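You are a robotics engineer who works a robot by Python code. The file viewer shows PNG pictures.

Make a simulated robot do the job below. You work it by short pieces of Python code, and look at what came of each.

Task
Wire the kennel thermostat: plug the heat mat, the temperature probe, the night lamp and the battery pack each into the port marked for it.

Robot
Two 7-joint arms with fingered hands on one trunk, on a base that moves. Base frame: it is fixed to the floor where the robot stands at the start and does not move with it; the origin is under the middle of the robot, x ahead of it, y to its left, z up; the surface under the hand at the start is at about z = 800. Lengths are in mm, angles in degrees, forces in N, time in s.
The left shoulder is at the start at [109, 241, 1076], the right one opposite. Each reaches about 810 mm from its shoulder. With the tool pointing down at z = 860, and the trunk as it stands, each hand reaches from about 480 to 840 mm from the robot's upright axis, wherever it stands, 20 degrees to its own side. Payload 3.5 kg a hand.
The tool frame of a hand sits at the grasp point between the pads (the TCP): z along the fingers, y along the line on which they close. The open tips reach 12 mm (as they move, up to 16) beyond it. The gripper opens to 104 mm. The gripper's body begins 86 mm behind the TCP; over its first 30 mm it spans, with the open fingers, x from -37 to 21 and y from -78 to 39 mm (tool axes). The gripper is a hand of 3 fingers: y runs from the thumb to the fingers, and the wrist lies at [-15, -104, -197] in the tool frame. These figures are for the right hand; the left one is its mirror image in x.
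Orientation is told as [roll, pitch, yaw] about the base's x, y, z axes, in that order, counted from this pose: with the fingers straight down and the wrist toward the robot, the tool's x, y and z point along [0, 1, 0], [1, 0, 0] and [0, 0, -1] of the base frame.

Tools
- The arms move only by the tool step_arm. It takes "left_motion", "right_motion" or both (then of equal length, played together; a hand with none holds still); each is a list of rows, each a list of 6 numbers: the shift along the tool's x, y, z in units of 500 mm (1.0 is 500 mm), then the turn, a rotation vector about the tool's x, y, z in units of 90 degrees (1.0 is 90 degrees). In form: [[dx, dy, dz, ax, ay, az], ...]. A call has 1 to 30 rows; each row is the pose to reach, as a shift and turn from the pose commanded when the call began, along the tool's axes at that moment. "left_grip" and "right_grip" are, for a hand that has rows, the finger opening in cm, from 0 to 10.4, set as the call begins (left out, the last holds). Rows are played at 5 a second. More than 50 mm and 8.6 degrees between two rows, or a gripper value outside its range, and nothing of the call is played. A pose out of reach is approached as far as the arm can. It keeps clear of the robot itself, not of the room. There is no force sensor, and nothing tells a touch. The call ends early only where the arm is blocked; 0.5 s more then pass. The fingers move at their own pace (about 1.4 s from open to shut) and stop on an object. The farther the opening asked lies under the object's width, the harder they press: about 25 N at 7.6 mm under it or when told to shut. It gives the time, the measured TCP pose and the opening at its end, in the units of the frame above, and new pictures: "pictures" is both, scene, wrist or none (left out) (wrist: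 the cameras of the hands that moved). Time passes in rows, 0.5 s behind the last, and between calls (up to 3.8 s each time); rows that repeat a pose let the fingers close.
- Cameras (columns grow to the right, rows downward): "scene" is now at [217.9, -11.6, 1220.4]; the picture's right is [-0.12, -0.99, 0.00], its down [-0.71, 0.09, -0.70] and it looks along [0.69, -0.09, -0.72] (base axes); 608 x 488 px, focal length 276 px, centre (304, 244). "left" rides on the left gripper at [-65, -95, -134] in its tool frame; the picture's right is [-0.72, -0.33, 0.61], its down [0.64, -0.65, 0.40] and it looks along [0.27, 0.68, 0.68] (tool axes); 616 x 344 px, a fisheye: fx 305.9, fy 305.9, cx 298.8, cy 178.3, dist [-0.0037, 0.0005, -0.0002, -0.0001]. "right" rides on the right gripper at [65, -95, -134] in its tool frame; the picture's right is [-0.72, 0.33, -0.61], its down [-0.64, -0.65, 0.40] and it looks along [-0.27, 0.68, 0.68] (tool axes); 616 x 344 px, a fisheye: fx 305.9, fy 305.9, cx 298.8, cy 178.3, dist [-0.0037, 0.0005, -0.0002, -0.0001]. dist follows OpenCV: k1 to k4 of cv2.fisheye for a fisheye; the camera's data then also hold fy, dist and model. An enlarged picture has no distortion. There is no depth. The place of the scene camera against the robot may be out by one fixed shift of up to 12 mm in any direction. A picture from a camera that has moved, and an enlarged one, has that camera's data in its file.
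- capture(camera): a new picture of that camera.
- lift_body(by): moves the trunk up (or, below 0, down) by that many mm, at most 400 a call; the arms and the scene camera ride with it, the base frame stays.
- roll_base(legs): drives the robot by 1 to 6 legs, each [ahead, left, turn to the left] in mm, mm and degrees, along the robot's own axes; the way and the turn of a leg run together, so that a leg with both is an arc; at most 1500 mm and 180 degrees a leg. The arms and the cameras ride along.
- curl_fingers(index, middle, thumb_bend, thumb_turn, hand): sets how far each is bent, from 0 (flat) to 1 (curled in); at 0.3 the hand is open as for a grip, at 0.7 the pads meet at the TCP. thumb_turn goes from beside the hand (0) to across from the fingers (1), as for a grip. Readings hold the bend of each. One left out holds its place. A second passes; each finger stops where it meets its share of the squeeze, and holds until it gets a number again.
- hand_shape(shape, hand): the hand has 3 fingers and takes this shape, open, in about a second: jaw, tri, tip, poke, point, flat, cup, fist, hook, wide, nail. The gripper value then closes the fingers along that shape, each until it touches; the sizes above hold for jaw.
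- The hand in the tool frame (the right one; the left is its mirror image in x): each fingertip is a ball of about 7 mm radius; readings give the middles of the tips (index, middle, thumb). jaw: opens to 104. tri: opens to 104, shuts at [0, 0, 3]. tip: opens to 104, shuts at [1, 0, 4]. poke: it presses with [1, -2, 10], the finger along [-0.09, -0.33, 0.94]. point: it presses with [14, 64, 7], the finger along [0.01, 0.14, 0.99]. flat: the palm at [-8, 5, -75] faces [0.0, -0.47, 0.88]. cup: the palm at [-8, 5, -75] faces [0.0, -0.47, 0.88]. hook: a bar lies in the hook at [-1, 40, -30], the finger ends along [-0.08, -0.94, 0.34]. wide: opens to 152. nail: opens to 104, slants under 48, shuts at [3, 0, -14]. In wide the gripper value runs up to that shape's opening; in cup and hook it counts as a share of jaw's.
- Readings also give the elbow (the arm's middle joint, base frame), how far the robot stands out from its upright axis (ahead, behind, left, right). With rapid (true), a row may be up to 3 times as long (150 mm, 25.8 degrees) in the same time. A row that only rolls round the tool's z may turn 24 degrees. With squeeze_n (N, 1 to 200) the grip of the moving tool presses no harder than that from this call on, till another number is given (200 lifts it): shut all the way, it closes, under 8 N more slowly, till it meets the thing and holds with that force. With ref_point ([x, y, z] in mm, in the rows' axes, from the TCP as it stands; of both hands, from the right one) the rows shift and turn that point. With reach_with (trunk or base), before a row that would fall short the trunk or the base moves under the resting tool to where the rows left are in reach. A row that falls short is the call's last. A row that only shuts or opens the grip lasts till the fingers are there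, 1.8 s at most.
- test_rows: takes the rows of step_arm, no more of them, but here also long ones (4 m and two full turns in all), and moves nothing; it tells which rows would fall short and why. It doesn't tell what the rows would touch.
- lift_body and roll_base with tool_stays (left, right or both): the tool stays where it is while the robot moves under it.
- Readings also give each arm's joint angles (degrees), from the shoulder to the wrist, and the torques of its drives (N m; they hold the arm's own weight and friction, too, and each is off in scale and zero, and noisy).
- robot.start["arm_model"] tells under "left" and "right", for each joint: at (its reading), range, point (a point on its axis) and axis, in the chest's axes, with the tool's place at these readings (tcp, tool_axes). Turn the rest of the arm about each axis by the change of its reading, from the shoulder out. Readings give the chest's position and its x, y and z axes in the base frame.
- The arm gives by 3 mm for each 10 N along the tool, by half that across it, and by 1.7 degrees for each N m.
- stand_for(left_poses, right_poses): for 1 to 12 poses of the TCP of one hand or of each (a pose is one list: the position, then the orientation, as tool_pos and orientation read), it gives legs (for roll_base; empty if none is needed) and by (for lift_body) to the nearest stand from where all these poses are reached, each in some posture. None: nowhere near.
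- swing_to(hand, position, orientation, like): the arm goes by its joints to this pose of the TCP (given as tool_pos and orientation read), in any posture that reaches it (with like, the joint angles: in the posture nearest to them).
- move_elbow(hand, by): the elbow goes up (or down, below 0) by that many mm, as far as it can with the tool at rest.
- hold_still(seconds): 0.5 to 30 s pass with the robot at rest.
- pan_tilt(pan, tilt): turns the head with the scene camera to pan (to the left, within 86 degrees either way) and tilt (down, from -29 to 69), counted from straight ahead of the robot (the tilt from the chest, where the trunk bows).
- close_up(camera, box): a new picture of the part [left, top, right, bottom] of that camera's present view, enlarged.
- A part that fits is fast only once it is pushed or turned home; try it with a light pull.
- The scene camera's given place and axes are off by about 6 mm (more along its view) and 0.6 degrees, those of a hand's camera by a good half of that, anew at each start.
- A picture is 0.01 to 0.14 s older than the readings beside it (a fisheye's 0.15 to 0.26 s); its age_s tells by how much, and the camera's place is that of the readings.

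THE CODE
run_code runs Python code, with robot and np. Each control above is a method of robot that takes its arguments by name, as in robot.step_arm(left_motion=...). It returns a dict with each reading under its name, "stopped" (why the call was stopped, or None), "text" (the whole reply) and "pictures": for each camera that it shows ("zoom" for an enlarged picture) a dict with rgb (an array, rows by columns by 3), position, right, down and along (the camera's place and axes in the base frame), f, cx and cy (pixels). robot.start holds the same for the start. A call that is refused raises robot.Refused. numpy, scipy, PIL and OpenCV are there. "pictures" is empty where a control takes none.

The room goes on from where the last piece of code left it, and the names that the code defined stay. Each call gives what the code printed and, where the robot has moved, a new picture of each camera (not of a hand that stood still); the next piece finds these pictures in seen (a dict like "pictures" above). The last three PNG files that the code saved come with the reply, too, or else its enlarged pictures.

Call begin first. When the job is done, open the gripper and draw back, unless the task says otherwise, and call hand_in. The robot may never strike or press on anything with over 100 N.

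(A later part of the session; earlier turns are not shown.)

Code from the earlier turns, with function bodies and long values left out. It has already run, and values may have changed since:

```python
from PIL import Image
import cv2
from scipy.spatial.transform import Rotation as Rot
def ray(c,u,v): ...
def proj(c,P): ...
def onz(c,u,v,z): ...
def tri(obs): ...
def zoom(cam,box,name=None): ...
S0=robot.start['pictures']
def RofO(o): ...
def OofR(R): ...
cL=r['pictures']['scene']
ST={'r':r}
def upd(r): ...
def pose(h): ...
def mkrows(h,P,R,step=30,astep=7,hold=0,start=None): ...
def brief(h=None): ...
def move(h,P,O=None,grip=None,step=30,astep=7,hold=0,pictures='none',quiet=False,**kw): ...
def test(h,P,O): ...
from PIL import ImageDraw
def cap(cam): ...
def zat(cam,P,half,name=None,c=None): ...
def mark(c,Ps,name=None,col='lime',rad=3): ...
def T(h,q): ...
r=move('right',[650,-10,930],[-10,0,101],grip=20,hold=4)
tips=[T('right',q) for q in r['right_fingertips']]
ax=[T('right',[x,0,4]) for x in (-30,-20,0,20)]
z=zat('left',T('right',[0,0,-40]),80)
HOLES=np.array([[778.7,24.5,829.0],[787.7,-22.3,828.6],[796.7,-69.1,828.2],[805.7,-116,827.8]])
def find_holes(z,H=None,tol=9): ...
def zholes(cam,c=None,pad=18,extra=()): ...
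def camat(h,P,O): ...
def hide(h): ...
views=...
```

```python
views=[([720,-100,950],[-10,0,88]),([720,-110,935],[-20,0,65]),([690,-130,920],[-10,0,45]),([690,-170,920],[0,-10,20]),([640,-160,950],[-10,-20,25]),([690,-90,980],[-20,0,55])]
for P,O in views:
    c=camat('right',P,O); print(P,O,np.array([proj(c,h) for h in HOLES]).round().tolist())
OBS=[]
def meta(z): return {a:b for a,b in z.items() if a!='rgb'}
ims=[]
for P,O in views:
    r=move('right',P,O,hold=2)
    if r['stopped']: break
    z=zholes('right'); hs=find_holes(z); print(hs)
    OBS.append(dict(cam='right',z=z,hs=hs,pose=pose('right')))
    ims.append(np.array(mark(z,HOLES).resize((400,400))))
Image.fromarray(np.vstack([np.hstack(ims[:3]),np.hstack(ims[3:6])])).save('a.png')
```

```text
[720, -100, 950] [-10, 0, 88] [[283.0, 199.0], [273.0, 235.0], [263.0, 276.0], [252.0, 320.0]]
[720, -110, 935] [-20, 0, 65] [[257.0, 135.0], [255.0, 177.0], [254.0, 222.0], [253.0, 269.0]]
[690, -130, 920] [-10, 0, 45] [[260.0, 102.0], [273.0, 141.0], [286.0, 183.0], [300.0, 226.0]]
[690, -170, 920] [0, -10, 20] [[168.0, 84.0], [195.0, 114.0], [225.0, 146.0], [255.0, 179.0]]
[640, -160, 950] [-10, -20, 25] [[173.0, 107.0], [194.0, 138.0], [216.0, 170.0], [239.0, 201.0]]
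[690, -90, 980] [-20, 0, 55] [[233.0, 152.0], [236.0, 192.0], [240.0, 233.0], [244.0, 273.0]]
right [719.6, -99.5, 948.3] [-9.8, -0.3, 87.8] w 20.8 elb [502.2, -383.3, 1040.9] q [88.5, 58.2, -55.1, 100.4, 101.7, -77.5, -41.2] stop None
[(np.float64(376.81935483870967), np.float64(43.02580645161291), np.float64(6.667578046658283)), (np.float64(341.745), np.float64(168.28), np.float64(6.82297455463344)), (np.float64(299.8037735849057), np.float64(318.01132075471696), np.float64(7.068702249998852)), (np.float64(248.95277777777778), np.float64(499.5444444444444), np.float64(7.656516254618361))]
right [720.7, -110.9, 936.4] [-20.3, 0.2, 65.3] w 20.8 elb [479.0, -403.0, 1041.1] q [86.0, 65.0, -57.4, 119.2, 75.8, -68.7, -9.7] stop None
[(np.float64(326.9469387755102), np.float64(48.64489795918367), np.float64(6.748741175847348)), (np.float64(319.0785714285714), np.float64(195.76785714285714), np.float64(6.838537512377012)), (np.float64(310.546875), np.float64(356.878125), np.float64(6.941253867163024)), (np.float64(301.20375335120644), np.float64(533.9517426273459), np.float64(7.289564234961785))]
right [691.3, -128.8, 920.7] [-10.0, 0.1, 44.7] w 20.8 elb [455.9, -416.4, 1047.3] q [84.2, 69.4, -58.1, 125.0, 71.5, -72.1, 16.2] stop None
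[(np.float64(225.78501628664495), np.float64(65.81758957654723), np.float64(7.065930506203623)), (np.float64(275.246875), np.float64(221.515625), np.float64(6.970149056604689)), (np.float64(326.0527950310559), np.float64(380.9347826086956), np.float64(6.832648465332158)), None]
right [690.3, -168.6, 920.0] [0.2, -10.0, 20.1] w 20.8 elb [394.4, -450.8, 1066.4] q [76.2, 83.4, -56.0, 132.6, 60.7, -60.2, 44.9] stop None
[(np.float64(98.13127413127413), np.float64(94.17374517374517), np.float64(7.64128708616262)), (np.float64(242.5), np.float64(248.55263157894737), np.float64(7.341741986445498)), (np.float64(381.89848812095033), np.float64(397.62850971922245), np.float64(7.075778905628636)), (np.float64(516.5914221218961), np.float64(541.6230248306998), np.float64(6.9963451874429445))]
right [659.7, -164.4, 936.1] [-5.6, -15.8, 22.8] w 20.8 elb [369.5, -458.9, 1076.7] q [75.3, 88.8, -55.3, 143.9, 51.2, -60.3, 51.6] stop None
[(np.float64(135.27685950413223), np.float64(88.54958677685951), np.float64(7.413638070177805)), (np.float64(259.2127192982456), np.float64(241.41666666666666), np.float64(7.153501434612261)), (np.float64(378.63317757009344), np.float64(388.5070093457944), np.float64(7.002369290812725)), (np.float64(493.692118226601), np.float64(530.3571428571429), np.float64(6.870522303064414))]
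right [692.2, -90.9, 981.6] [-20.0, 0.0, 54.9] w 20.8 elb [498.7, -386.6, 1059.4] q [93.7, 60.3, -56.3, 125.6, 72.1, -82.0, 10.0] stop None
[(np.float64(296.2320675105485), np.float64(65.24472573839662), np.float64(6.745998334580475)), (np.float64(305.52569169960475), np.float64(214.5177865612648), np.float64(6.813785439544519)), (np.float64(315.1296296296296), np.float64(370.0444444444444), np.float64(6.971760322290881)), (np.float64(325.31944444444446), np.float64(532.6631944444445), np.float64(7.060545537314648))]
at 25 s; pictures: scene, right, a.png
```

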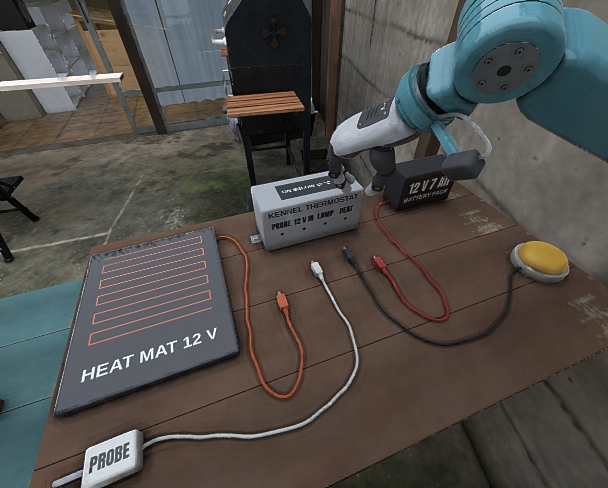

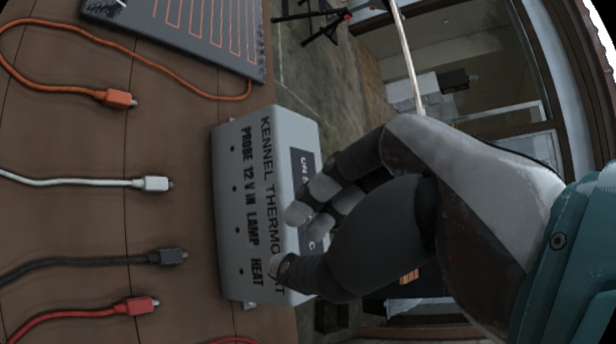

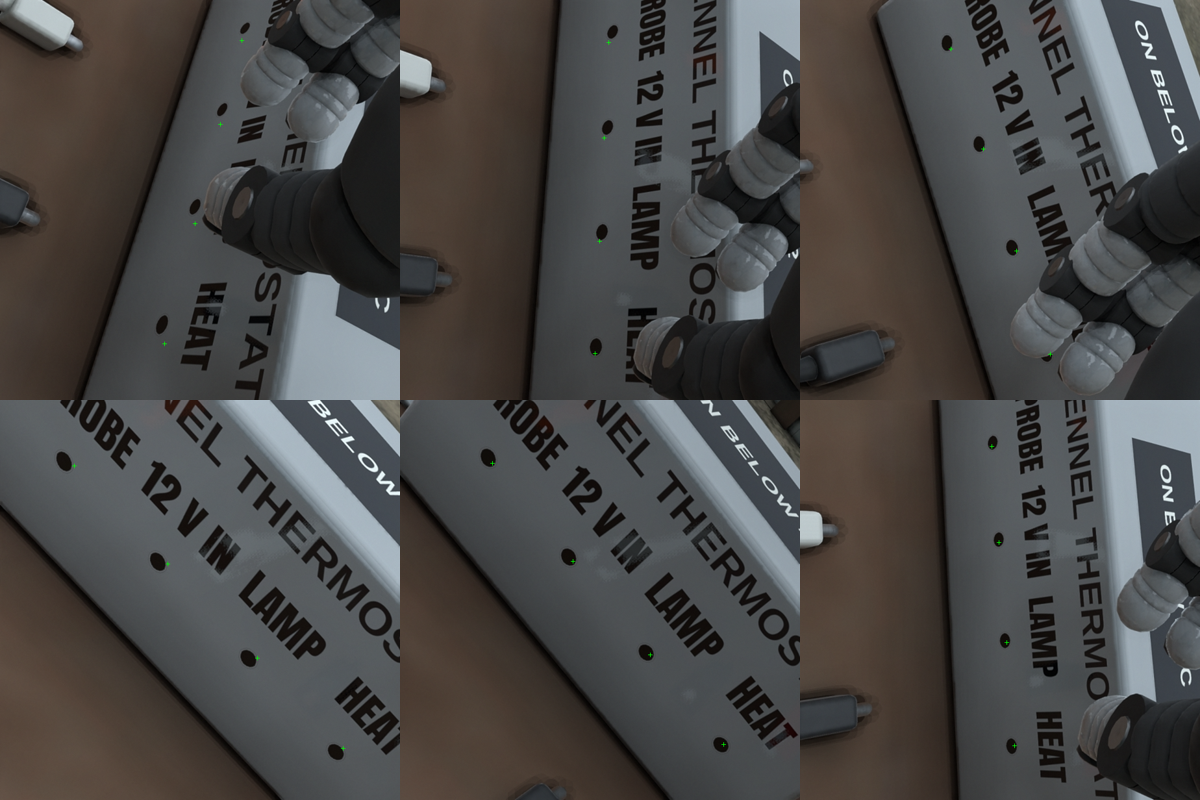

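```python
from scipy.optimize import least_squares
def corr(c,x):
    c=dict(c); M=np.array([c['right'],c['down'],c['along']]).T
    U,_,Vt=np.linalg.svd(M); M=U@Vt
    c['position']=np.array(c['position'])+M@x[:3]
    M2=M@Rot.from_rotvec(x[3:6],degrees=True).as_matrix()
    c['right'],c['down'],c['along']=M2.T
    return c
def holesof(b):
    a=np.radians(b[3]); v=np.array([np.sin(a),-np.cos(a),0])
    return np.array([b[:3]+v*b[4]*i for i in range(4)])
def resid(x,obs,cams,verbose=False):
    H=holesof(x[:5]); res=[]
    for o in obs:
        k=cams.index(o['cam']); c=corr(o['z'],x[5+6*k:11+6*k]); rr=[]
        for P,h in zip(H,o['hs']):
            if h is None: continue
            s=c['f']/((P-c['position'])@c['along'])
            rr+=list((proj(c,P)-np.array(h[:2])-0.5)/s)
        if verbose: print(o['cam'],np.array(rr))
        res+=list(np.array(rr)/0.4)
    for k,cm in enumerate(cams):
        sg=(6,0.6) if cm=='scene' else (3,0.35)
        res+=list(x[5+6*k:8+6*k]/sg[0])+list(x[8+6*k:11+6*k]/sg[1])
    return np.array(res)
x0=np.r_[HOLES[0],11,48,np.zeros(6)]
s=least_squares(resid,x0,args=(OBS,['right'])); print(s.x); resid(s.x,OBS,['right'],True)
print(np.sqrt(np.diag(np.linalg.inv(s.jac.T@s.jac))))
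print(holesof(s.x[:5]))
for o in OBS:
    p,R=o['pose']; print(R.T@(o['z']['position']-p), (R.T@o['z']['along'])*100,(R.T@o['z']['right'])*100)
```

```text
[767.25  26.98 838.18   9.72  47.    -0.11  -2.9   -3.38   0.4   -0.2   -0.11]
right [-0.08 -0.21  0.06 -0.08  0.25 -0.08  0.44 -0.11]
right [-0.32  0.56 -0.34  0.38 -0.38  0.13 -0.43 -0.15]
right [ 0.53 -0.06  0.4  -0.05  0.25  0.01]
right [-0.2  -0.08 -0.18 -0.13 -0.16 -0.18 -0.15 -0.24]
right [0.01 0.03 0.08 0.1  0.15 0.22 0.24 0.33]
right [-0.08 -0.4  -0.06 -0.2  -0.02  0.02 -0.03  0.13]
[0.84 0.72 0.7  0.32 0.25 1.14 1.19 1.27 0.24 0.2  0.18]
[[ 767.25   26.98  838.18]
 [ 775.19  -19.34  838.18]
 [ 783.13  -65.66  838.18]
 [ 791.06 -111.98  838.18]]
[  65.59  -96.6  -133.93] [-26.9   68.45  67.77] [-71.75  32.71 -61.49]
[  65.34  -96.5  -134.06] [-27.01  68.49  67.66] [-72.05  32.23 -61.4 ]
[  66.09  -95.85 -133.74] [-27.08  68.27  67.86] [-71.88  32.55 -61.43]
[  64.51  -96.97 -134.16] [-26.85  68.43  67.79] [-71.95  32.55 -61.35]
[  64.71  -94.77 -132.7 ] [-26.88  68.3   67.92] [-71.98  32.62 -61.29]
[  65.24  -95.21 -132.93] [-26.78  68.31  67.95] [-71.92  32.77 -61.27]
at 25 s; pictures: none, as the robot has not moved
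```

```python
XC={'right':s.x[5:11].copy()}; BOX=s.x[:5].copy(); HOLES=holesof(BOX)
r=move('right',[670,-20,900],[-10,0,70],grip=36,hold=2)
PV=[]
z=zat('right',[635,47,805],55,'a.png'); PV.append(corr(z,XC['right']))
r=move('right',[660,20,870],[-10,0,101],hold=2)
z=zat('right',[635,47,805],55,'b.png'); PV.append(corr(z,XC['right']))
r=upd(robot.pan_tilt(pan=35,tilt=35)); cpost=r['pictures']['scene']; Image.fromarray(cpost['rgb']).save('c.png')
r=upd(robot.pan_tilt(pan=-20,tilt=45))
```

```text
right [670.3, -18.4, 899.3] [-10.0, 0.1, 69.9] w 36.1 elb [515.3, -356.5, 1015.0] q [83.2, 53.1, -60.3, 121.5, 74.2, -70.5, 1.2] stop None
right [658.6, 19.0, 868.8] [-10.0, -0.3, 101.1] w 36.1 elb [531.0, -329.9, 996.4] q [80.9, 46.1, -62.1, 109.9, 91.2, -69.0, -36.9] stop None
at 31 s; pictures: scene, right, a.png, b.png, c.png
```

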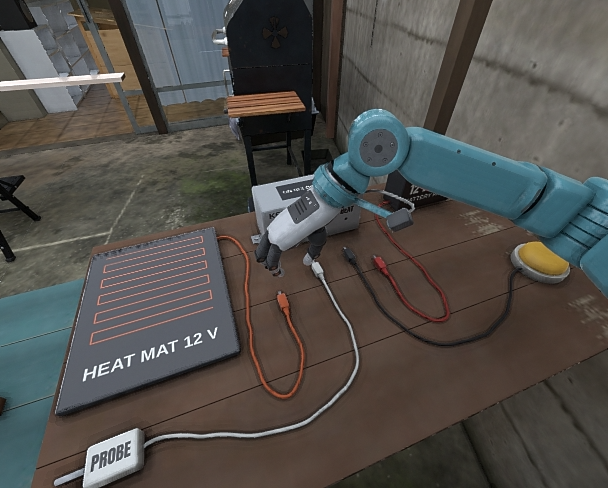

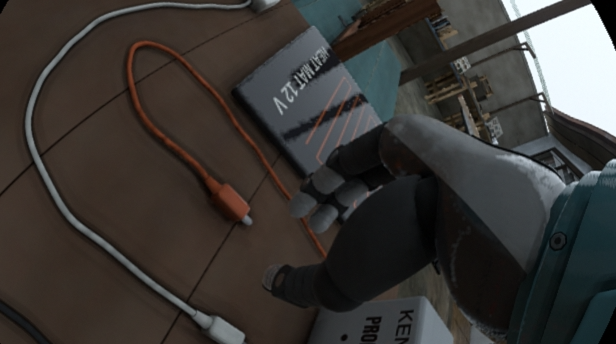

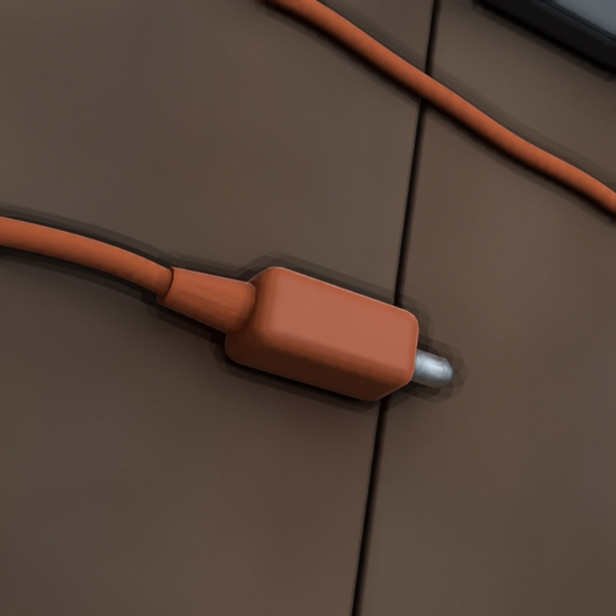

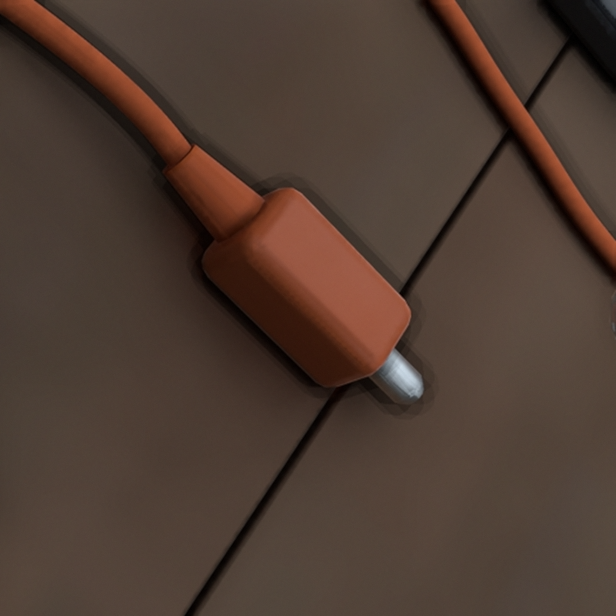

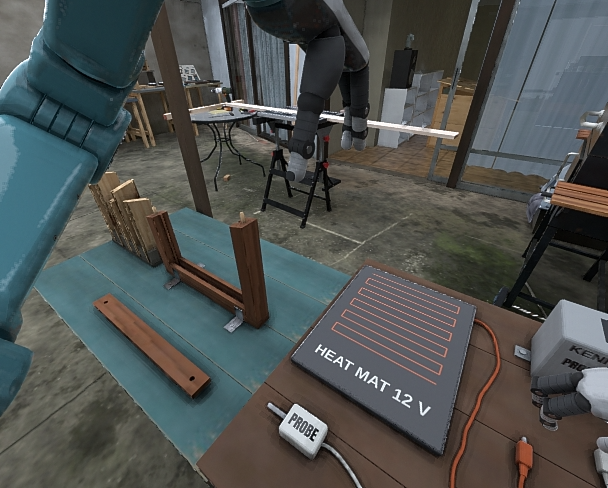

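```python
print('post',tri([(cL,358,181),(cpost,242,213)]),tri([(cL,347,283),(cpost,257,328)]))
a,b=PV
print('tipc',tri([(a,438,372),(b,406,386)]))
print('boot end',tri([(a,166,285),(b,179,160)]))
print('top centre',tri([(a,337,315),(b,333,273)]))
print(a['position'],b['position'])
# table seam: intersect planes
def plane(c,p,q):
    o,d1=ray(c,*p); _,d2=ray(c,*q); n=np.cross(d1,d2); return o,n/np.linalg.norm(n)
for z in (790,794,796,798,800,802):
    print(z,onz(a,437,0,z),onz(a,356,614,z),onz(b,569,42,z),onz(b,189,614,z))
```

```text
post (array([ 557.93,  515.54, 1010.7 ]), array([0.66, 0.66])) (array([536.03, 486.68, 748.81]), array([0.77, 0.77]))
tipc (array([646.02,  42.86, 816.42]), array([0.72, 0.72]))
boot end (array([601.27,  34.88, 815.98]), array([0.71, 0.71]))
top centre (array([626.18,  42.84, 817.94]), array([0.58, 0.58]))
[ 552.36  -76.65 1022.05] [585.96 -93.6  992.05]
790 [634.58 138.63 790.  ] [657.3    8.54 790.  ] [630.27 145.16 790.  ] [653.67   9.53 790.  ]
794 [633.16 134.92 794.  ] [655.5    7.07 794.  ] [629.39 140.43 794.  ] [652.33   7.49 794.  ]
796 [632.45 133.06 796.  ] [654.59   6.33 796.  ] [628.95 138.07 796.  ] [651.66   6.47 796.  ]
798 [631.74 131.21 798.  ] [653.69   5.6  798.  ] [628.51 135.71 798.  ] [650.99   5.44 798.  ]
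800 [631.04 129.35 800.  ] [652.78   4.86 800.  ] [628.07 133.34 800.  ] [650.32   4.42 800.  ]
802 [630.33 127.5  802.  ] [651.88   4.13 802.  ] [627.64 130.98 802.  ] [649.65   3.4  802.  ]
at 31 s; pictures: none, as the robot has not moved
```

```python
r=move('left',[640,290,1130],[0,0,-10],grip=20)
r=move('left',[720,260,1100],[0,0,-25])
for P,O in [([780,230,1040],[0,0,-35]),([790,220,1000],[0,0,-35]),([790,220,960],[0,0,-35]),([780,200,960],[0,-15,-35])]:
    test('left',P,O); c=camat('left',P,O); print(c['position'],np.array([proj(c,h) for h in HOLES]).round().tolist())
```

```text
left [639.7, 291.1, 1131.0] [0.3, 0.4, -10.2] w 48.2 elb [412.7, 507.7, 1165.6] q [122.9, 38.4, -63.5, 99.2, 85.6, -97.7, 41.1] stop None
left [720.3, 260.9, 1100.4] [0.0, -0.4, -24.7] w 22.0 elb [447.5, 469.8, 1151.7] q [117.8, 28.8, -66.6, 80.6, 84.9, -85.7, 18.8] stop None
every row is in reach
left fingertips at the last pose, as now bent (base frame): [[790.0, 213.0, 1035.0], [800.0, 226.0, 1035.0], [765.0, 238.0, 1037.0]]
[ 667.52  230.96 1174.81] [[475.0, 127.0], [476.0, 98.0], [475.0, 72.0], [474.0, 49.0]]
every row is in reach
left fingertips at the last pose, as now bent (base frame): [[800.0, 202.0, 995.0], [810.0, 216.0, 995.0], [775.0, 228.0, 997.0]]
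[ 677.52  220.96 1134.81] [[476.0, 117.0], [476.0, 85.0], [475.0, 57.0], [473.0, 34.0]]
every row is in reach
left fingertips at the last pose, as now bent (base frame): [[800.0, 202.0, 955.0], [810.0, 216.0, 955.0], [775.0, 227.0, 957.0]]
[ 677.52  220.96 1094.81] [[469.0, 95.0], [469.0, 62.0], [467.0, 35.0], [465.0, 12.0]]
every row is in reach
left fingertips at the last pose, as now bent (base frame): [[790.0, 182.0, 959.0], [800.0, 196.0, 959.0], [766.0, 207.0, 952.0]]
[ 641.53  219.16 1066.23] [[482.0, 139.0], [484.0, 107.0], [485.0, 80.0], [485.0, 57.0]]
at 34 s; pictures: scene, left
```

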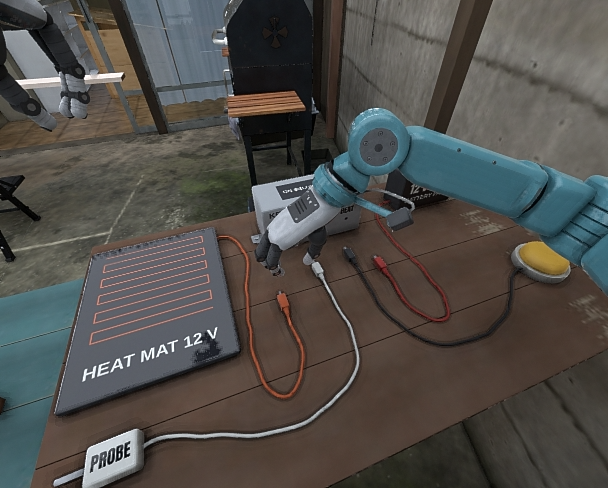

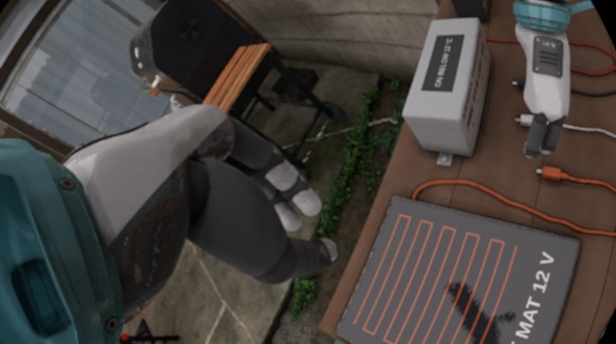

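```python
POST=np.array([555,512,1011])
def postd():
    e=np.array(ST['r']['left_elbow']); q=POST.copy(); q[2]=min(e[2],1011); return np.linalg.norm(e-q)
for P,O in [([800,170,910],[0,-15,-50]),([790,170,910],[0,-10,-55]),([800,160,920],[0,-20,-50]),([800,170,900],[-10,-15,-50])]:
    test('left',P,O); c=camat('left',P,O); print(c['position'],np.array([proj(c,h) for h in list(HOLES)+[[630,43,805]]]).round().tolist())
r=move('left',[770,210,1030],[0,-7,-40]); print(postd())
r=move('left',[790,185,970],[0,-12,-47]); print(postd())
```

```text
every row is in reach
left fingertips at the last pose, as now bent (base frame): [[806.0, 150.0, 909.0], [819.0, 161.0, 909.0], [789.0, 180.0, 902.0]]
[ 671.21  224.35 1016.23] [[440.0, 126.0], [435.0, 95.0], [431.0, 71.0], [427.0, 52.0], [596.0, 133.0]]
every row is in reach
left fingertips at the last pose, as now bent (base frame): [[794.0, 149.0, 908.0], [808.0, 159.0, 908.0], [779.0, 181.0, 904.0]]
[ 672.01  227.4  1026.67] [[411.0, 122.0], [405.0, 92.0], [399.0, 68.0], [394.0, 49.0], [562.0, 120.0]]
every row is in reach
left fingertips at the last pose, as now bent (base frame): [[806.0, 140.0, 921.0], [819.0, 151.0, 921.0], [789.0, 169.0, 911.0]]
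[ 665.56  221.08 1014.98] [[451.0, 150.0], [448.0, 119.0], [444.0, 94.0], [440.0, 74.0], [608.0, 155.0]]
every row is in reach
left fingertips at the last pose, as now bent (base frame): [[805.0, 149.0, 901.0], [819.0, 160.0, 898.0], [788.0, 180.0, 892.0]]
[ 688.38  241.81 1014.94] [[429.0, 141.0], [425.0, 113.0], [422.0, 91.0], [419.0, 73.0], [578.0, 161.0]]
left [770.4, 209.6, 1028.3] [-0.1, -6.9, -40.0] w 22.0 elb [473.0, 448.5, 1094.7] q [106.2, 23.2, -65.2, 74.7, 84.1, -71.1, 0.8] stop None
133.27392843313356
left [791.0, 183.4, 970.4] [-0.1, -12.0, -47.2] w 22.0 elb [478.4, 438.7, 1051.8] q [97.4, 20.9, -63.9, 72.2, 84.1, -61.6, -10.3] stop None
113.60057218165761
at 36 s; pictures: scene, left
```

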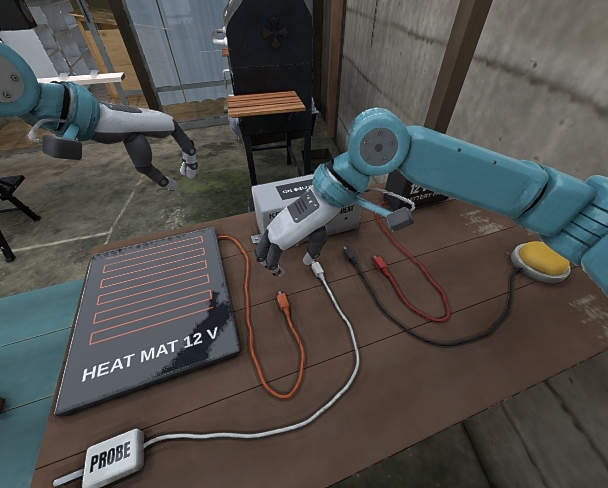

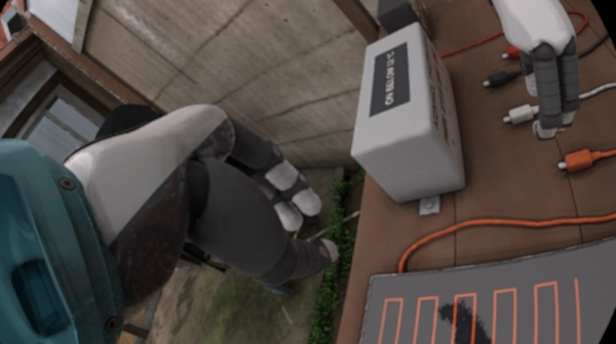

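```python
r=upd(robot.pan_tilt(pan=50,tilt=30)); Image.fromarray(r['pictures']['scene']['rgb']).save('a.png')
r=upd(robot.pan_tilt(pan=-20,tilt=45))
z=zholes('left',pad=25); mark(z,HOLES,'b.png'); print(find_holes(z),z['position'])
```

```text
[(np.float64(284.93055555555554), np.float64(481.3611111111111), np.float64(5.308975965004478)), None, None, None] [ 662.5  229.2 1082.3]
at 40 s; pictures: scene, a.png, b.png
```

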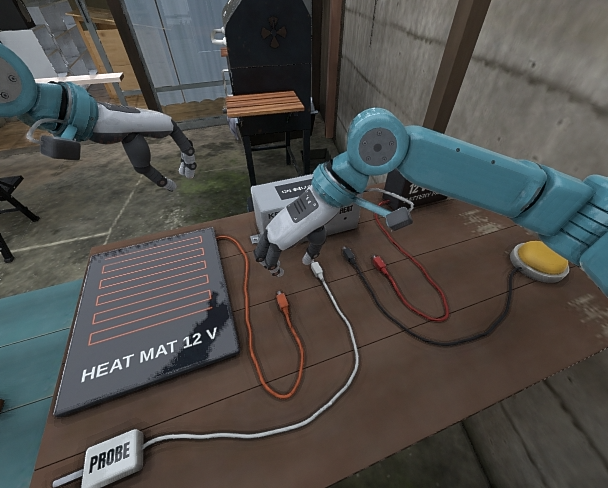

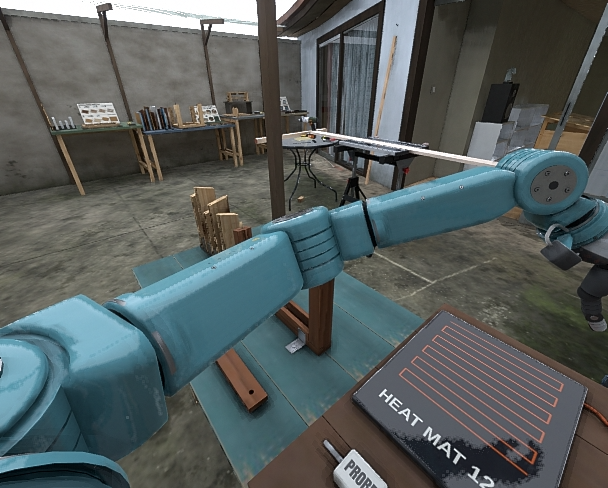

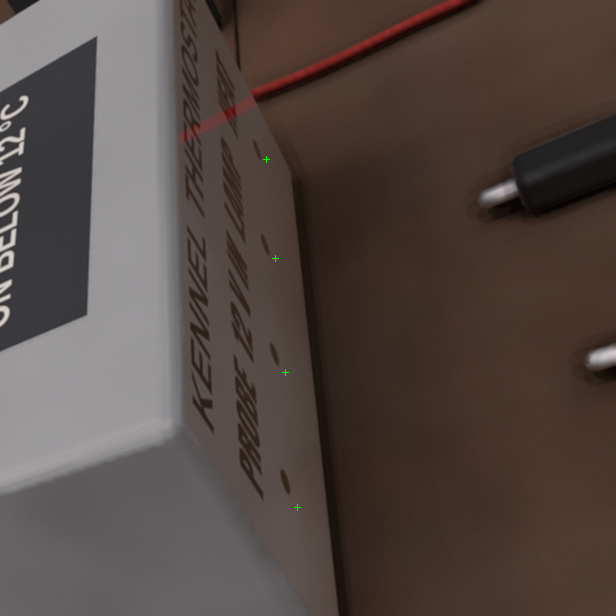

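```python
r=upd(robot.move_elbow(hand='left',by=35)); brief('left'); print(postd())
r=move('left',[795,150,950],[0,-14,-50],hold=2); print(postd())
r=move('right',[660,20,890],[-10,0,101])
r=move('right',[690,20,900],[0,0,45],hold=3)
z=zat('right',[628,43,805],50,'a.png'); PV.append(corr(z,XC['right'])); print(z['position'])
zl1=zholes('left',pad=25); mark(zl1,HOLES,'b.png'); print(find_holes(zl1),zl1['position'])
zl2=zat('left',[628,43,805],50,'c.png')
```

```text
left [790.2, 183.5, 970.2] [-0.1, -12.1, -46.9] w 22.0 elb [473.7, 451.1, 1084.1] q [104.9, 23.4, -77.8, 72.1, 94.5, -53.5, -10.1] stop None
125.14835196677576
left [792.7, 149.5, 952.4] [-0.1, -13.9, -50.1] w 22.0 elb [481.3, 428.5, 1070.9] q [101.9, 19.4, -76.9, 70.1, 93.9, -50.7, -13.0] stop None
126.45928198436052
right [660.1, 19.2, 889.4] [-10.0, -0.3, 101.0] w 36.1 elb [536.2, -322.1, 1007.2] q [83.7, 45.6, -61.4, 109.4, 93.1, -70.9, -35.9] stop None
right [691.7, 22.1, 901.9] [-0.1, 0.2, 44.9] w 36.1 elb [545.8, -318.1, 1017.9] q [87.4, 43.9, -64.1, 116.0, 64.7, -76.7, 32.6] stop None
[ 576.7    0.9 1037.1]
[(np.float64(296.57547169811323), np.float64(477.7169811320755), np.float64(5.777490666073189)), (np.float64(280.3207547169811), np.float64(343.0566037735849), np.float64(5.147115246320625)), None, None] [ 666.2  205.1 1060.6]
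at 45 s; pictures: scene, right, left, a.png, b.png, c.png
```

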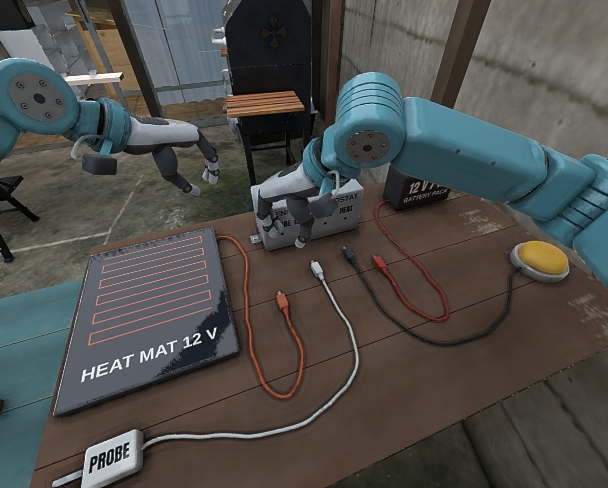

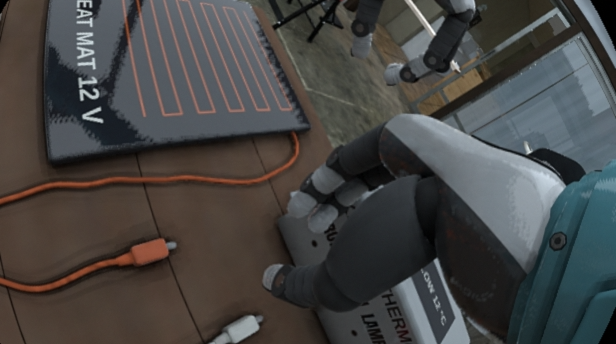

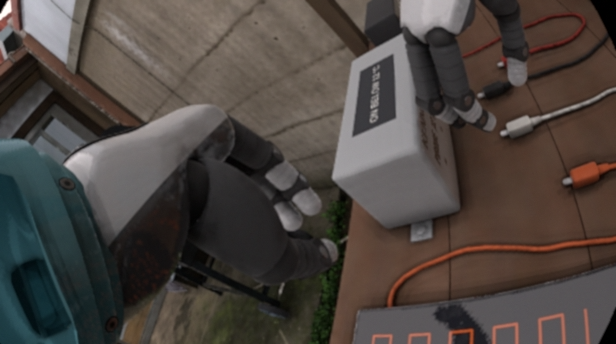

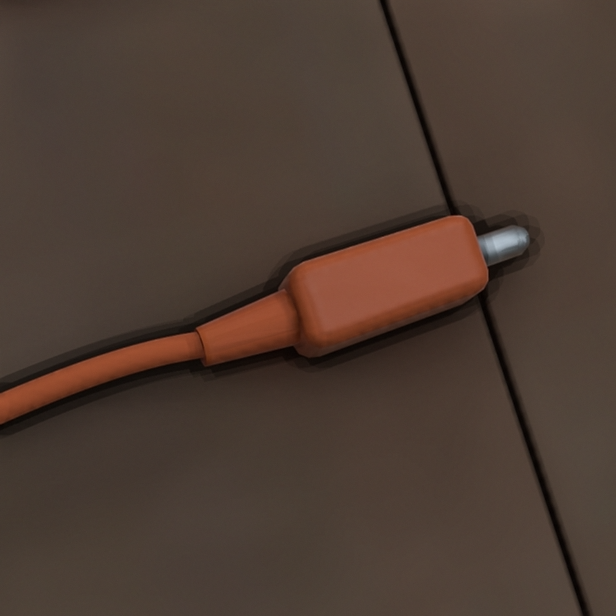

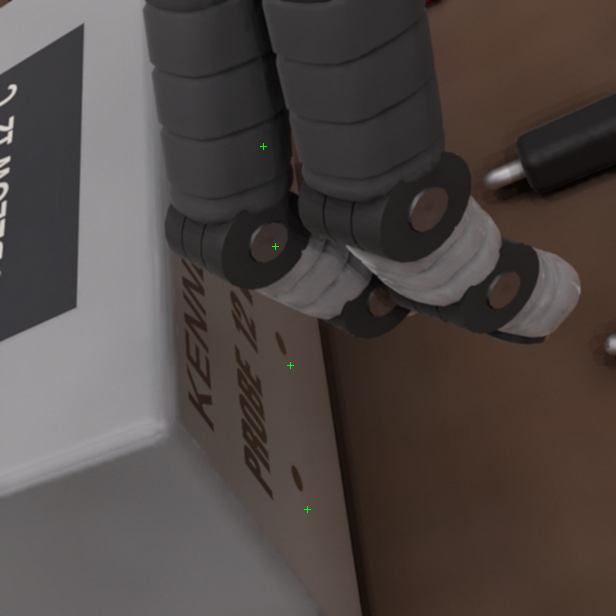

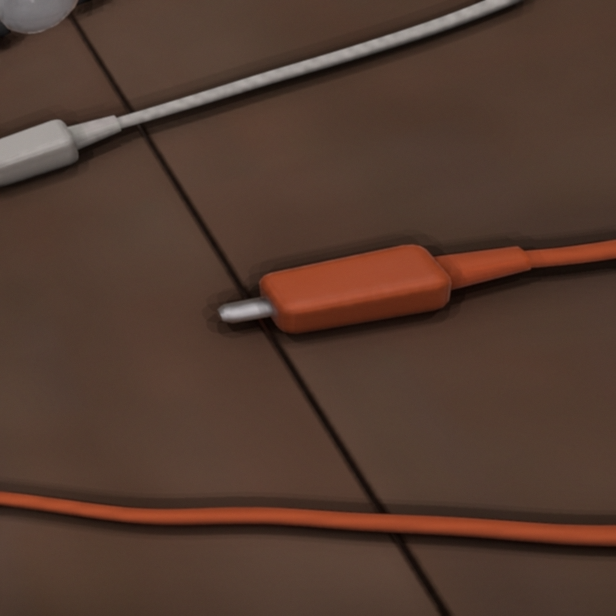

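```python
def plugR(yaw,pitch=0,roll=0): return Rot.from_euler('xyz',[roll,pitch,yaw],degrees=True).as_matrix()
# plug frame: origin block centre, x toward pin.  D = L,W,H,r,pinlen,pinr,bootlen,bootr0,bootr1
def sdf_parts(q,D):
    L,W,H,r,pl,pr,bl,b0,b1=D
    d=np.abs(q)-(np.array([L,W,H])/2-r)
    body=np.linalg.norm(np.maximum(d,0),axis=-1)+np.minimum(d.max(-1),0)-r
    rad=np.hypot(q[...,1],q[...,2]); x=q[...,0]
    xe=L/2+pl-pr; pin=np.hypot(rad,x-np.clip(x,0,xe))-pr
    t=np.clip((-L/2-x)/bl,0,1); a=rad-(b0+(b1-b0)*t); b=np.maximum(-L/2-bl-x,x)
    boot=np.hypot(np.maximum(a,0),np.maximum(b,0))+np.minimum(np.maximum(a,b),0)
    return body,pin,boot
def rays(c,uv):
    uv=np.asarray(uv,float); d=((uv[:,0]-c['cx'])/c['f'])[:,None]*c['right']+((uv[:,1]-c['cy'])/c['f'])[:,None]*c['down']+c['along']
    return np.array(c['position']),d/np.linalg.norm(d,axis=1)[:,None]
def sil(c,uv,P,R,D,parts=(0,1,2)):
    o,d=rays(c,uv); o=R.T@(o-P); d=d@R; t0=-(d@o)
    ts=t0[:,None]+np.arange(-36,36,0.4)[None]
    q=o+ts[...,None]*d[:,None,:]; s=sdf_parts(q,D)
    return np.min([s[i].min(1) for i in parts],0)
def drawplug(c,P,R,D,im=None,col=(0,255,0)):
    im=np.array(c['rgb'] if im is None else im).copy(); L,W,H,r,pl,pr,bl,b0,b1=D
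    sp=np.random.RandomState(0).randn(400,3); sp/=np.linalg.norm(sp,axis=1)[:,None]
    an=np.linspace(0,2*np.pi,40); ci=np.c_[0*an,np.cos(an),np.sin(an)]
    body=np.vstack([sp*r+(np.array([L,W,H])/2-r)*[i,j,k] for i in(-1,1) for j in(-1,1) for k in(-1,1)])
    pin=np.vstack([sp*pr+[L/2+pl-pr,0,0],ci*pr+[L/2,0,0]]); boot=np.vstack([ci*b0+[-L/2,0,0],ci*b1+[-L/2-bl,0,0]])
    for Q in (body,pin,boot):
        q=(Q@R.T+P)-c['position']; zz=q@c['along']; uv=np.c_[c['cx']+c['f']*(q@c['right'])/zz,c['cy']+c['f']*(q@c['down'])/zz]-0.5
        h=cv2.convexHull((uv*16).astype(np.int32)); cv2.polylines(im,[h],True,col,1,cv2.LINE_AA,4)
    return im
def contour(mask,seed,stepn=6):
    mask=cv2.morphologyEx(mask.astype(np.uint8),cv2.MORPH_CLOSE,np.ones((5,5),np.uint8))
    n,lab=cv2.connectedComponents(mask); m=(lab==lab[int(seed[1]),int(seed[0])]).astype(np.uint8)
    cs,_=cv2.findContours(m,cv2.RETR_EXTERNAL,cv2.CHAIN_APPROX_NONE); return max(cs,key=len)[::stepn,0,:]+0.5
def omask(c):
    f=cv2.GaussianBlur(c['rgb'],(0,0),0.8).astype(float); R_,G,B=f[...,0],f[...,1],f[...,2]
    return ((R_>1.75*G)&(R_>45))|((R_-G>45))|((B>=R_*0.9)&(B>60))
P0=np.array([627,41,810.]); data=[]
for c in PV:
    uv=contour(omask(c),proj(c,P0)); o,d=rays(c,uv); Q=o+d*((810-o[2])/d[:,2])[:,None]
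    al=(Q-P0)@plugR(10)[:,0]; data.append((c,uv[al>-26]))
def f(x):
    D=list(x[4:10])+[14,x[10],x[11]]
    return np.concatenate([sil(c,uv,x[:3],plugR(x[3]),D) for c,uv in data])
s=least_squares(f,np.r_[P0,10,28,17,13,3,9,2.75,4.5,3],loss='soft_l1',f_scale=0.3,diff_step=None,x_scale=1.0)
print(s.x,np.std(s.fun)); D=list(s.x[4:10])+[14,s.x[10],s.x[11]]
Image.fromarray(np.hstack([drawplug(c,s.x[:3],plugR(s.x[3]),D)[100:480,100:560] for c in PV])).save('a.png')
```

```text
[627.95  42.72 811.57  10.81  25.73  12.5   11.29  -5.98  10.99   2.01   4.5    2.64] 0.3534199740373487
at 45 s; pictures: a.png
```

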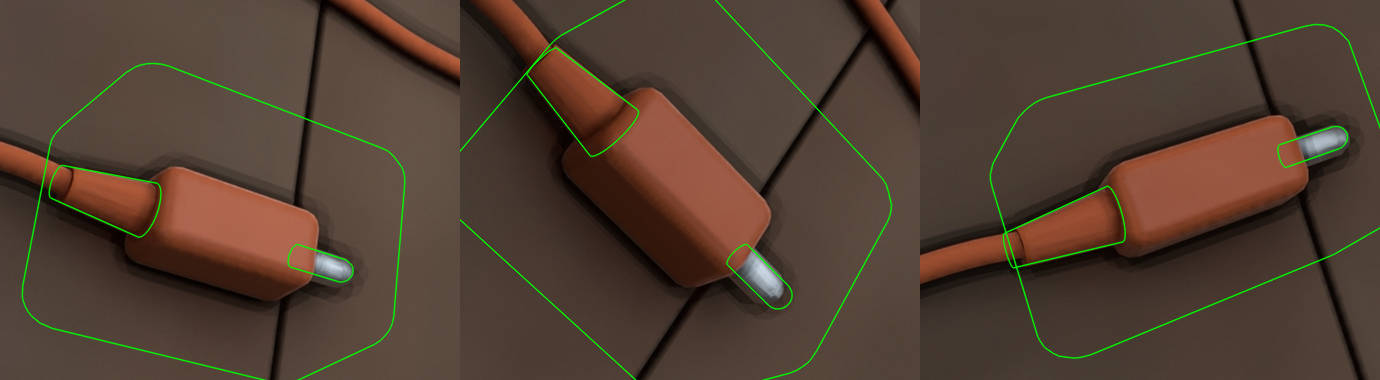

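```python
pinpts=[[(420,351),(435,355),(446,360),(453,372),(448,384),(435,387),(420,383)],
[(397,351),(408,362),(419,374),(424,388),(418,401),(405,405),(392,400),(380,388)],
[(482,235),(500,229),(513,225),(525,228),(530,240),(526,251),(512,258),(495,264)]]
def omask(c):
    f=cv2.GaussianBlur(c['rgb'],(0,0),0.8).astype(float); R_,G,B=f[...,0],f[...,1],f[...,2]
    return ((R_>1.75*G)&(R_>40))|((R_-G>45))
data=[]
for c,pp in zip(PV,pinpts):
    uv=contour(omask(c),proj(c,P0)); o,d=rays(c,uv); Q=o+d*((810-o[2])/d[:,2])[:,None]
    al=(Q-P0)@plugR(10)[:,0]; data.append((c,uv[al>-22],np.array(pp)+0.5))
def f(x):
    D=list(x[4:10])+[13,x[10],x[11]]; res=[]
    for i,(c,uv,pp) in enumerate(data):
        c=corr(c,np.r_[x[12+2*i:14+2*i],0,0,0,0])
        res+=[sil(c,uv,x[:3],plugR(x[3]),D,(0,2)),2*sil(c,pp,x[:3],plugR(x[3]),D,(1,))]
    return np.concatenate(res+[x[12:]*0.5])
x0=np.r_[P0,10,28,15,13,2.5,9,2.75,4.5,3,np.zeros(6)]; lo=np.full(18,-np.inf); lo[7]=1
s=least_squares(f,x0,loss='soft_l1',f_scale=0.2,bounds=(lo,np.inf))
print(s.x,np.std(s.fun)); D=list(s.x[4:10])+[13,s.x[10],s.x[11]]
Image.fromarray(np.hstack([drawplug(corr(c,np.r_[s.x[12+2*i:14+2*i],0,0,0,0]),s.x[:3],plugR(s.x[3]),D)[100:480,100:560] for i,c in enumerate(PV)])).save('a.png')
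```

```text
[627.54  41.88 813.19  10.17  26.82  12.8   13.9    2.3   10.12   2.65   4.29   2.73  -0.01  -0.36   1.33   0.6   -0.49   0.73] 0.19987161041595927
at 45 s; pictures: a.png
```

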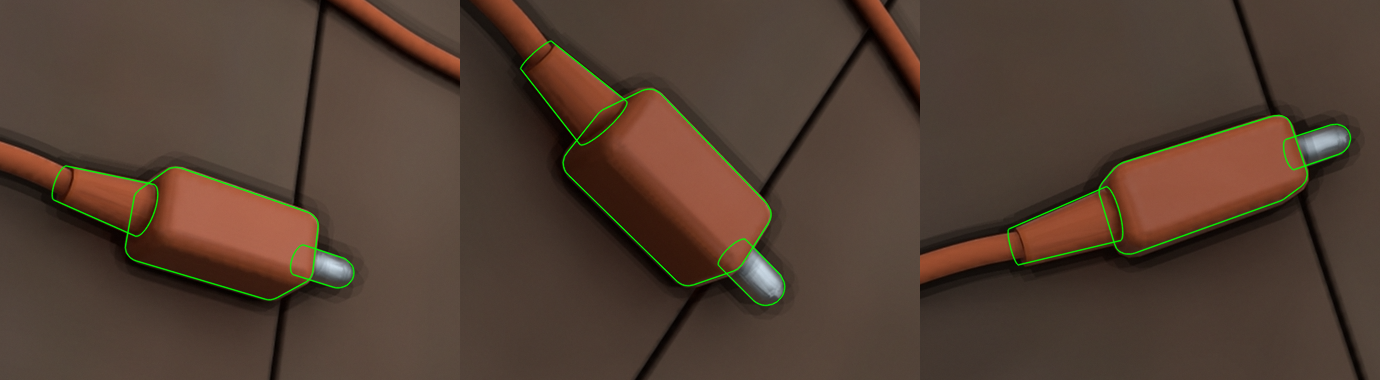

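```python
r=move('right',[720,-100,960],[-10,0,70],hold=3)
TIPS0={'orange':[648,45,808],'white':[712,-26,808],'black':[738,-98,808],'red':[706,-151,808]}
zL=zholes('left',pad=15,extra=list(TIPS0.values())); mark(zL,list(HOLES)+list(TIPS0.values()),'a.png'); print(find_holes(zL),zL['f'])
zS=zholes('scene',pad=10,extra=list(TIPS0.values())); mark(zS,list(HOLES)+list(TIPS0.values()),'b.png'); print(find_holes(zS,tol=14),zS['f'])
zR=zholes('right',pad=15,extra=list(TIPS0.values())); mark(corr(zR,XC['right']),list(HOLES)+list(TIPS0.values()),'c.png'); print(find_holes(zR),zR['f'])
```

```text
right [719.3, -102.8, 958.5] [-10.3, -0.1, 70.0] w 36.2 elb [493.4, -383.7, 1047.1] q [89.0, 60.2, -54.4, 108.2, 90.5, -75.1, -18.2] stop None
[None, None, None, None] 538.8
[(np.float64(71.49689440993788), np.float64(130.7950310559006), np.float64(6.548642170151986)), (np.float64(186.0392156862745), np.float64(102.11764705882354), np.float64(6.547737741943904)), (np.float64(296.1940298507463), np.float64(74.62686567164178), np.float64(6.532508549369826)), (np.float64(402.05925925925925), np.float64(48.27407407407407), np.float64(6.7981009971096205))] 1446.9
[(np.float64(461.52173913043475), np.float64(197.91304347826087), np.float64(6.236599322342238)), (np.float64(457.08235294117645), np.float64(286.0352941176471), np.float64(6.410552425734326)), (np.float64(452.12), np.float64(385.47), np.float64(6.522329745526901)), (np.float64(446.53125), np.float64(498.1484375), np.float64(6.965953221599056))] 686.6
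at 47 s; pictures: scene, right, a.png, b.png, c.png
```

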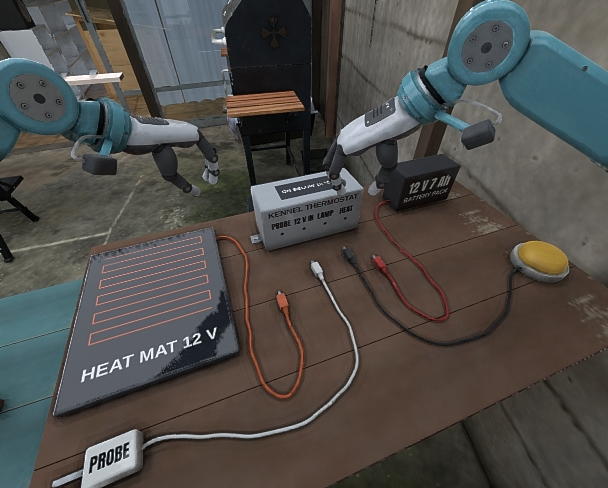

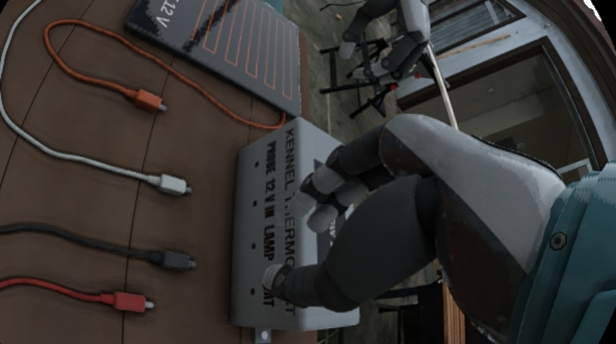

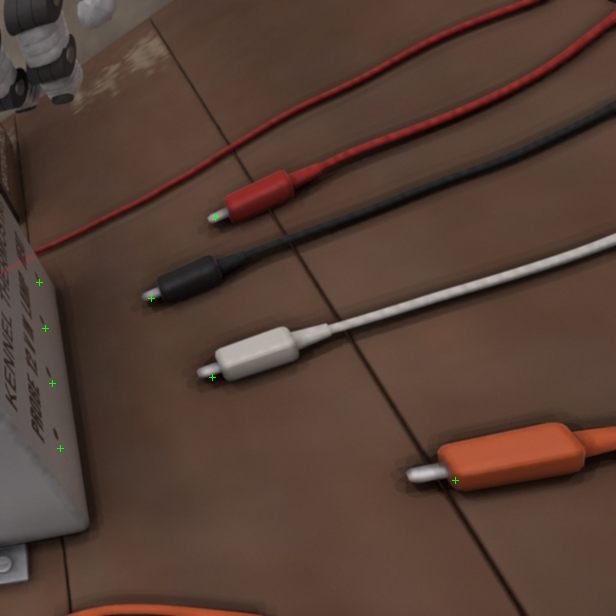

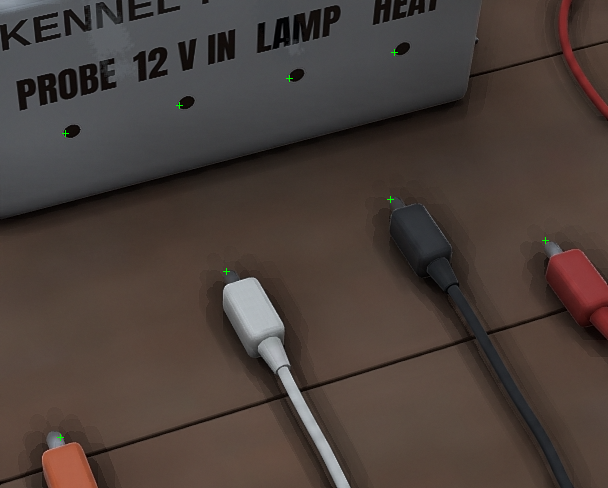

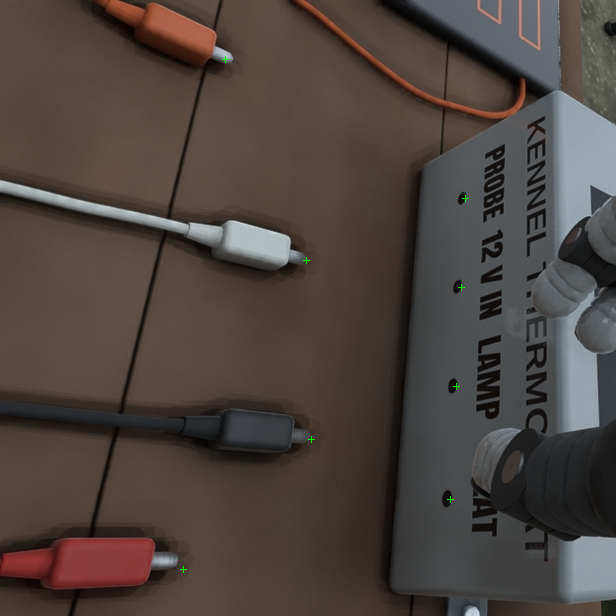

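```python
def uncorr(c,x):  # undo corr
    c=dict(c); M2=np.array([c['right'],c['down'],c['along']]).T; M=M2@Rot.from_rotvec(x[3:6],degrees=True).as_matrix().T
    c['position']=c['position']-M@x[:3]; c['right'],c['down'],c['along']=M.T; return c
V=[dict(cam=o['cam'],z=o['z'],hs=o['hs'],tp={}) for o in OBS]
V.append(dict(cam='left',z=zL,hs=[(55.5,434),(48,372),(41.5,319),(36,274)],tp={0:(415,475),1:(205,372),2:(149,296),3:(213,218)}))
V.append(dict(cam='left',z=zl1,hs=[(296.6,477.7),(280.3,343),None,None],tp={2:(494,178)}))
V.append(dict(cam='scene',z=zS,hs=find_holes(zS,tol=14),tp={0:(55,439),1:(232,276),2:(396,205),3:(552,247)}))
V.append(dict(cam='right',z=zR,hs=find_holes(zR),tp={0:(226,57),1:(300,258),2:(305,437),3:(169,561)}))
for c,uv in zip(PV,[(438,371),(405,386),(515,240)]): V.append(dict(cam='right',z=uncorr(c,XC['right']),hs=[None]*4,tp={0:uv}))
cams=['right','left','scene']
def f(x,vb=False):
    H=holesof(x[:5]); tips=np.c_[x[6:14].reshape(4,2),np.full(4,x[5])]; res=[]
    for i,o in enumerate(V):
        k=cams.index(o['cam']); n=x[32+6*i:38+6*i]; c=corr(corr(o['z'],x[14+6*k:20+6*k]),n); rr=[]
        for P,h in list(zip(H,o['hs']))+[(tips[j],uv) for j,uv in o['tp'].items()]:
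            if h is None: continue
            sc=c['f']/((P-c['position'])@c['along']); rr+=list((proj(c,P)-np.array(h[:2])-0.5)/sc)
        if vb: print(o['cam'],np.array(rr),n)
        res+=list(np.array(rr)/0.25)+list(n[:3]/0.5)+list(n[3:]/0.12)
    for k,cm in enumerate(cams):
        sg=(6,0.6) if cm=='scene' else (3,0.35); res+=list(x[14+6*k:17+6*k]/sg[0])+list(x[17+6*k:20+6*k]/sg[1])
    return np.array(res)
x0=np.r_[BOX,808,np.array(list(TIPS0.values()))[:,:2].ravel(),XC['right'],np.zeros(12+6*len(V))]
s=least_squares(f,x0); f(s.x,True); sd=np.sqrt(np.diag(np.linalg.inv(s.jac.T@s.jac)))
print(s.x[:14],sd[:14]); print(s.x[14:32].reshape(3,6)); print(sd[14:32].reshape(3,6))
```

```text
right [-0.17 -0.08 -0.08 -0.    0.05 -0.02  0.17 -0.01] [-0.12 -0.45  0.14  0.17 -0.1  -0.06]
right [-0.03  0.17 -0.01  0.07 -0.01 -0.07 -0.03 -0.21] [-0.32 -0.17  0.35  0.03 -0.08  0.01]
right [ 0.09 -0.02  0.03 -0.03 -0.06  0.02] [ 0.24 -0.09  0.02  0.03  0.08  0.04]
right [-0.06  0.04 -0.01  0.01  0.04 -0.03  0.07 -0.06] [ 0.18 -0.16  0.02  0.06  0.06 -0.03]
right [-0.1  -0.06 -0.02 -0.04  0.06  0.02  0.15  0.07] [ 0.37 -0.   -0.14  0.02  0.1  -0.02]
right [-0.06 -0.16 -0.03 -0.05  0.03  0.09  0.04  0.13] [-0.09  0.03 -0.3  -0.01 -0.06 -0.02]
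left [-0.01 -0.16  0.09 -0.32  0.33  0.17  0.55  0.65  0.42  0.38 -0.58 -0.17 -0.96 -0.21  0.18 -0.33] [ 0.02  0.04 -0.07 -0.08 -0.   -0.05]
left [-0.1   0.08 -0.13 -0.05  0.21 -0.02] [-0.1   0.03 -0.14  0.05  0.07  0.05]
scene [-0.05  0.01  0.05  0.04  0.08  0.05  0.13  0.03  0.11 -0.1  -0.24  0.33  0.03 -0.48 -0.11  0.12] [-0.01  0.02  0.08  0.01  0.01  0.02]
right [ 0.24 -0.09  0.25  0.03  0.24  0.07  0.22  0.17  0.3   0.28 -0.53 -0.02 -1.1  -0.56  0.41  0.08] [ 0.12 -0.19  0.12 -0.02  0.12  0.13]
right [-0.1   0.05] [-0.41  0.19 -0.12 -0.05 -0.11 -0.01]
right [-0.    0.18] [-0.01  0.72 -0.11 -0.17 -0.01 -0.03]
right [-0.    0.02] [-0.01  0.08 -0.03 -0.02 -0.01 -0.01]
[ 764.92   23.38  839.45    9.5    46.26  806.66  649.99   46.09  709.65  -27.21  734.57  -98.24  701.07 -149.36] [0.97 0.86 1.78 0.2  0.2  1.87 0.73 0.83 0.83 0.72 0.92 0.7  0.88 0.73]
[[-1.98 -1.62 -2.    0.27 -0.06  0.06]
 [-2.96  2.57 -7.47 -0.22  0.57 -0.05]
 [-1.19  3.5  11.16  0.27  0.15  0.52]]
[[1.26 1.25 1.33 0.21 0.19 0.14]
 [1.62 1.55 1.42 0.18 0.22 0.2 ]
 [2.76 2.98 2.21 0.31 0.3  0.2 ]]
at 47 s; pictures: none, as the robot has not moved
```

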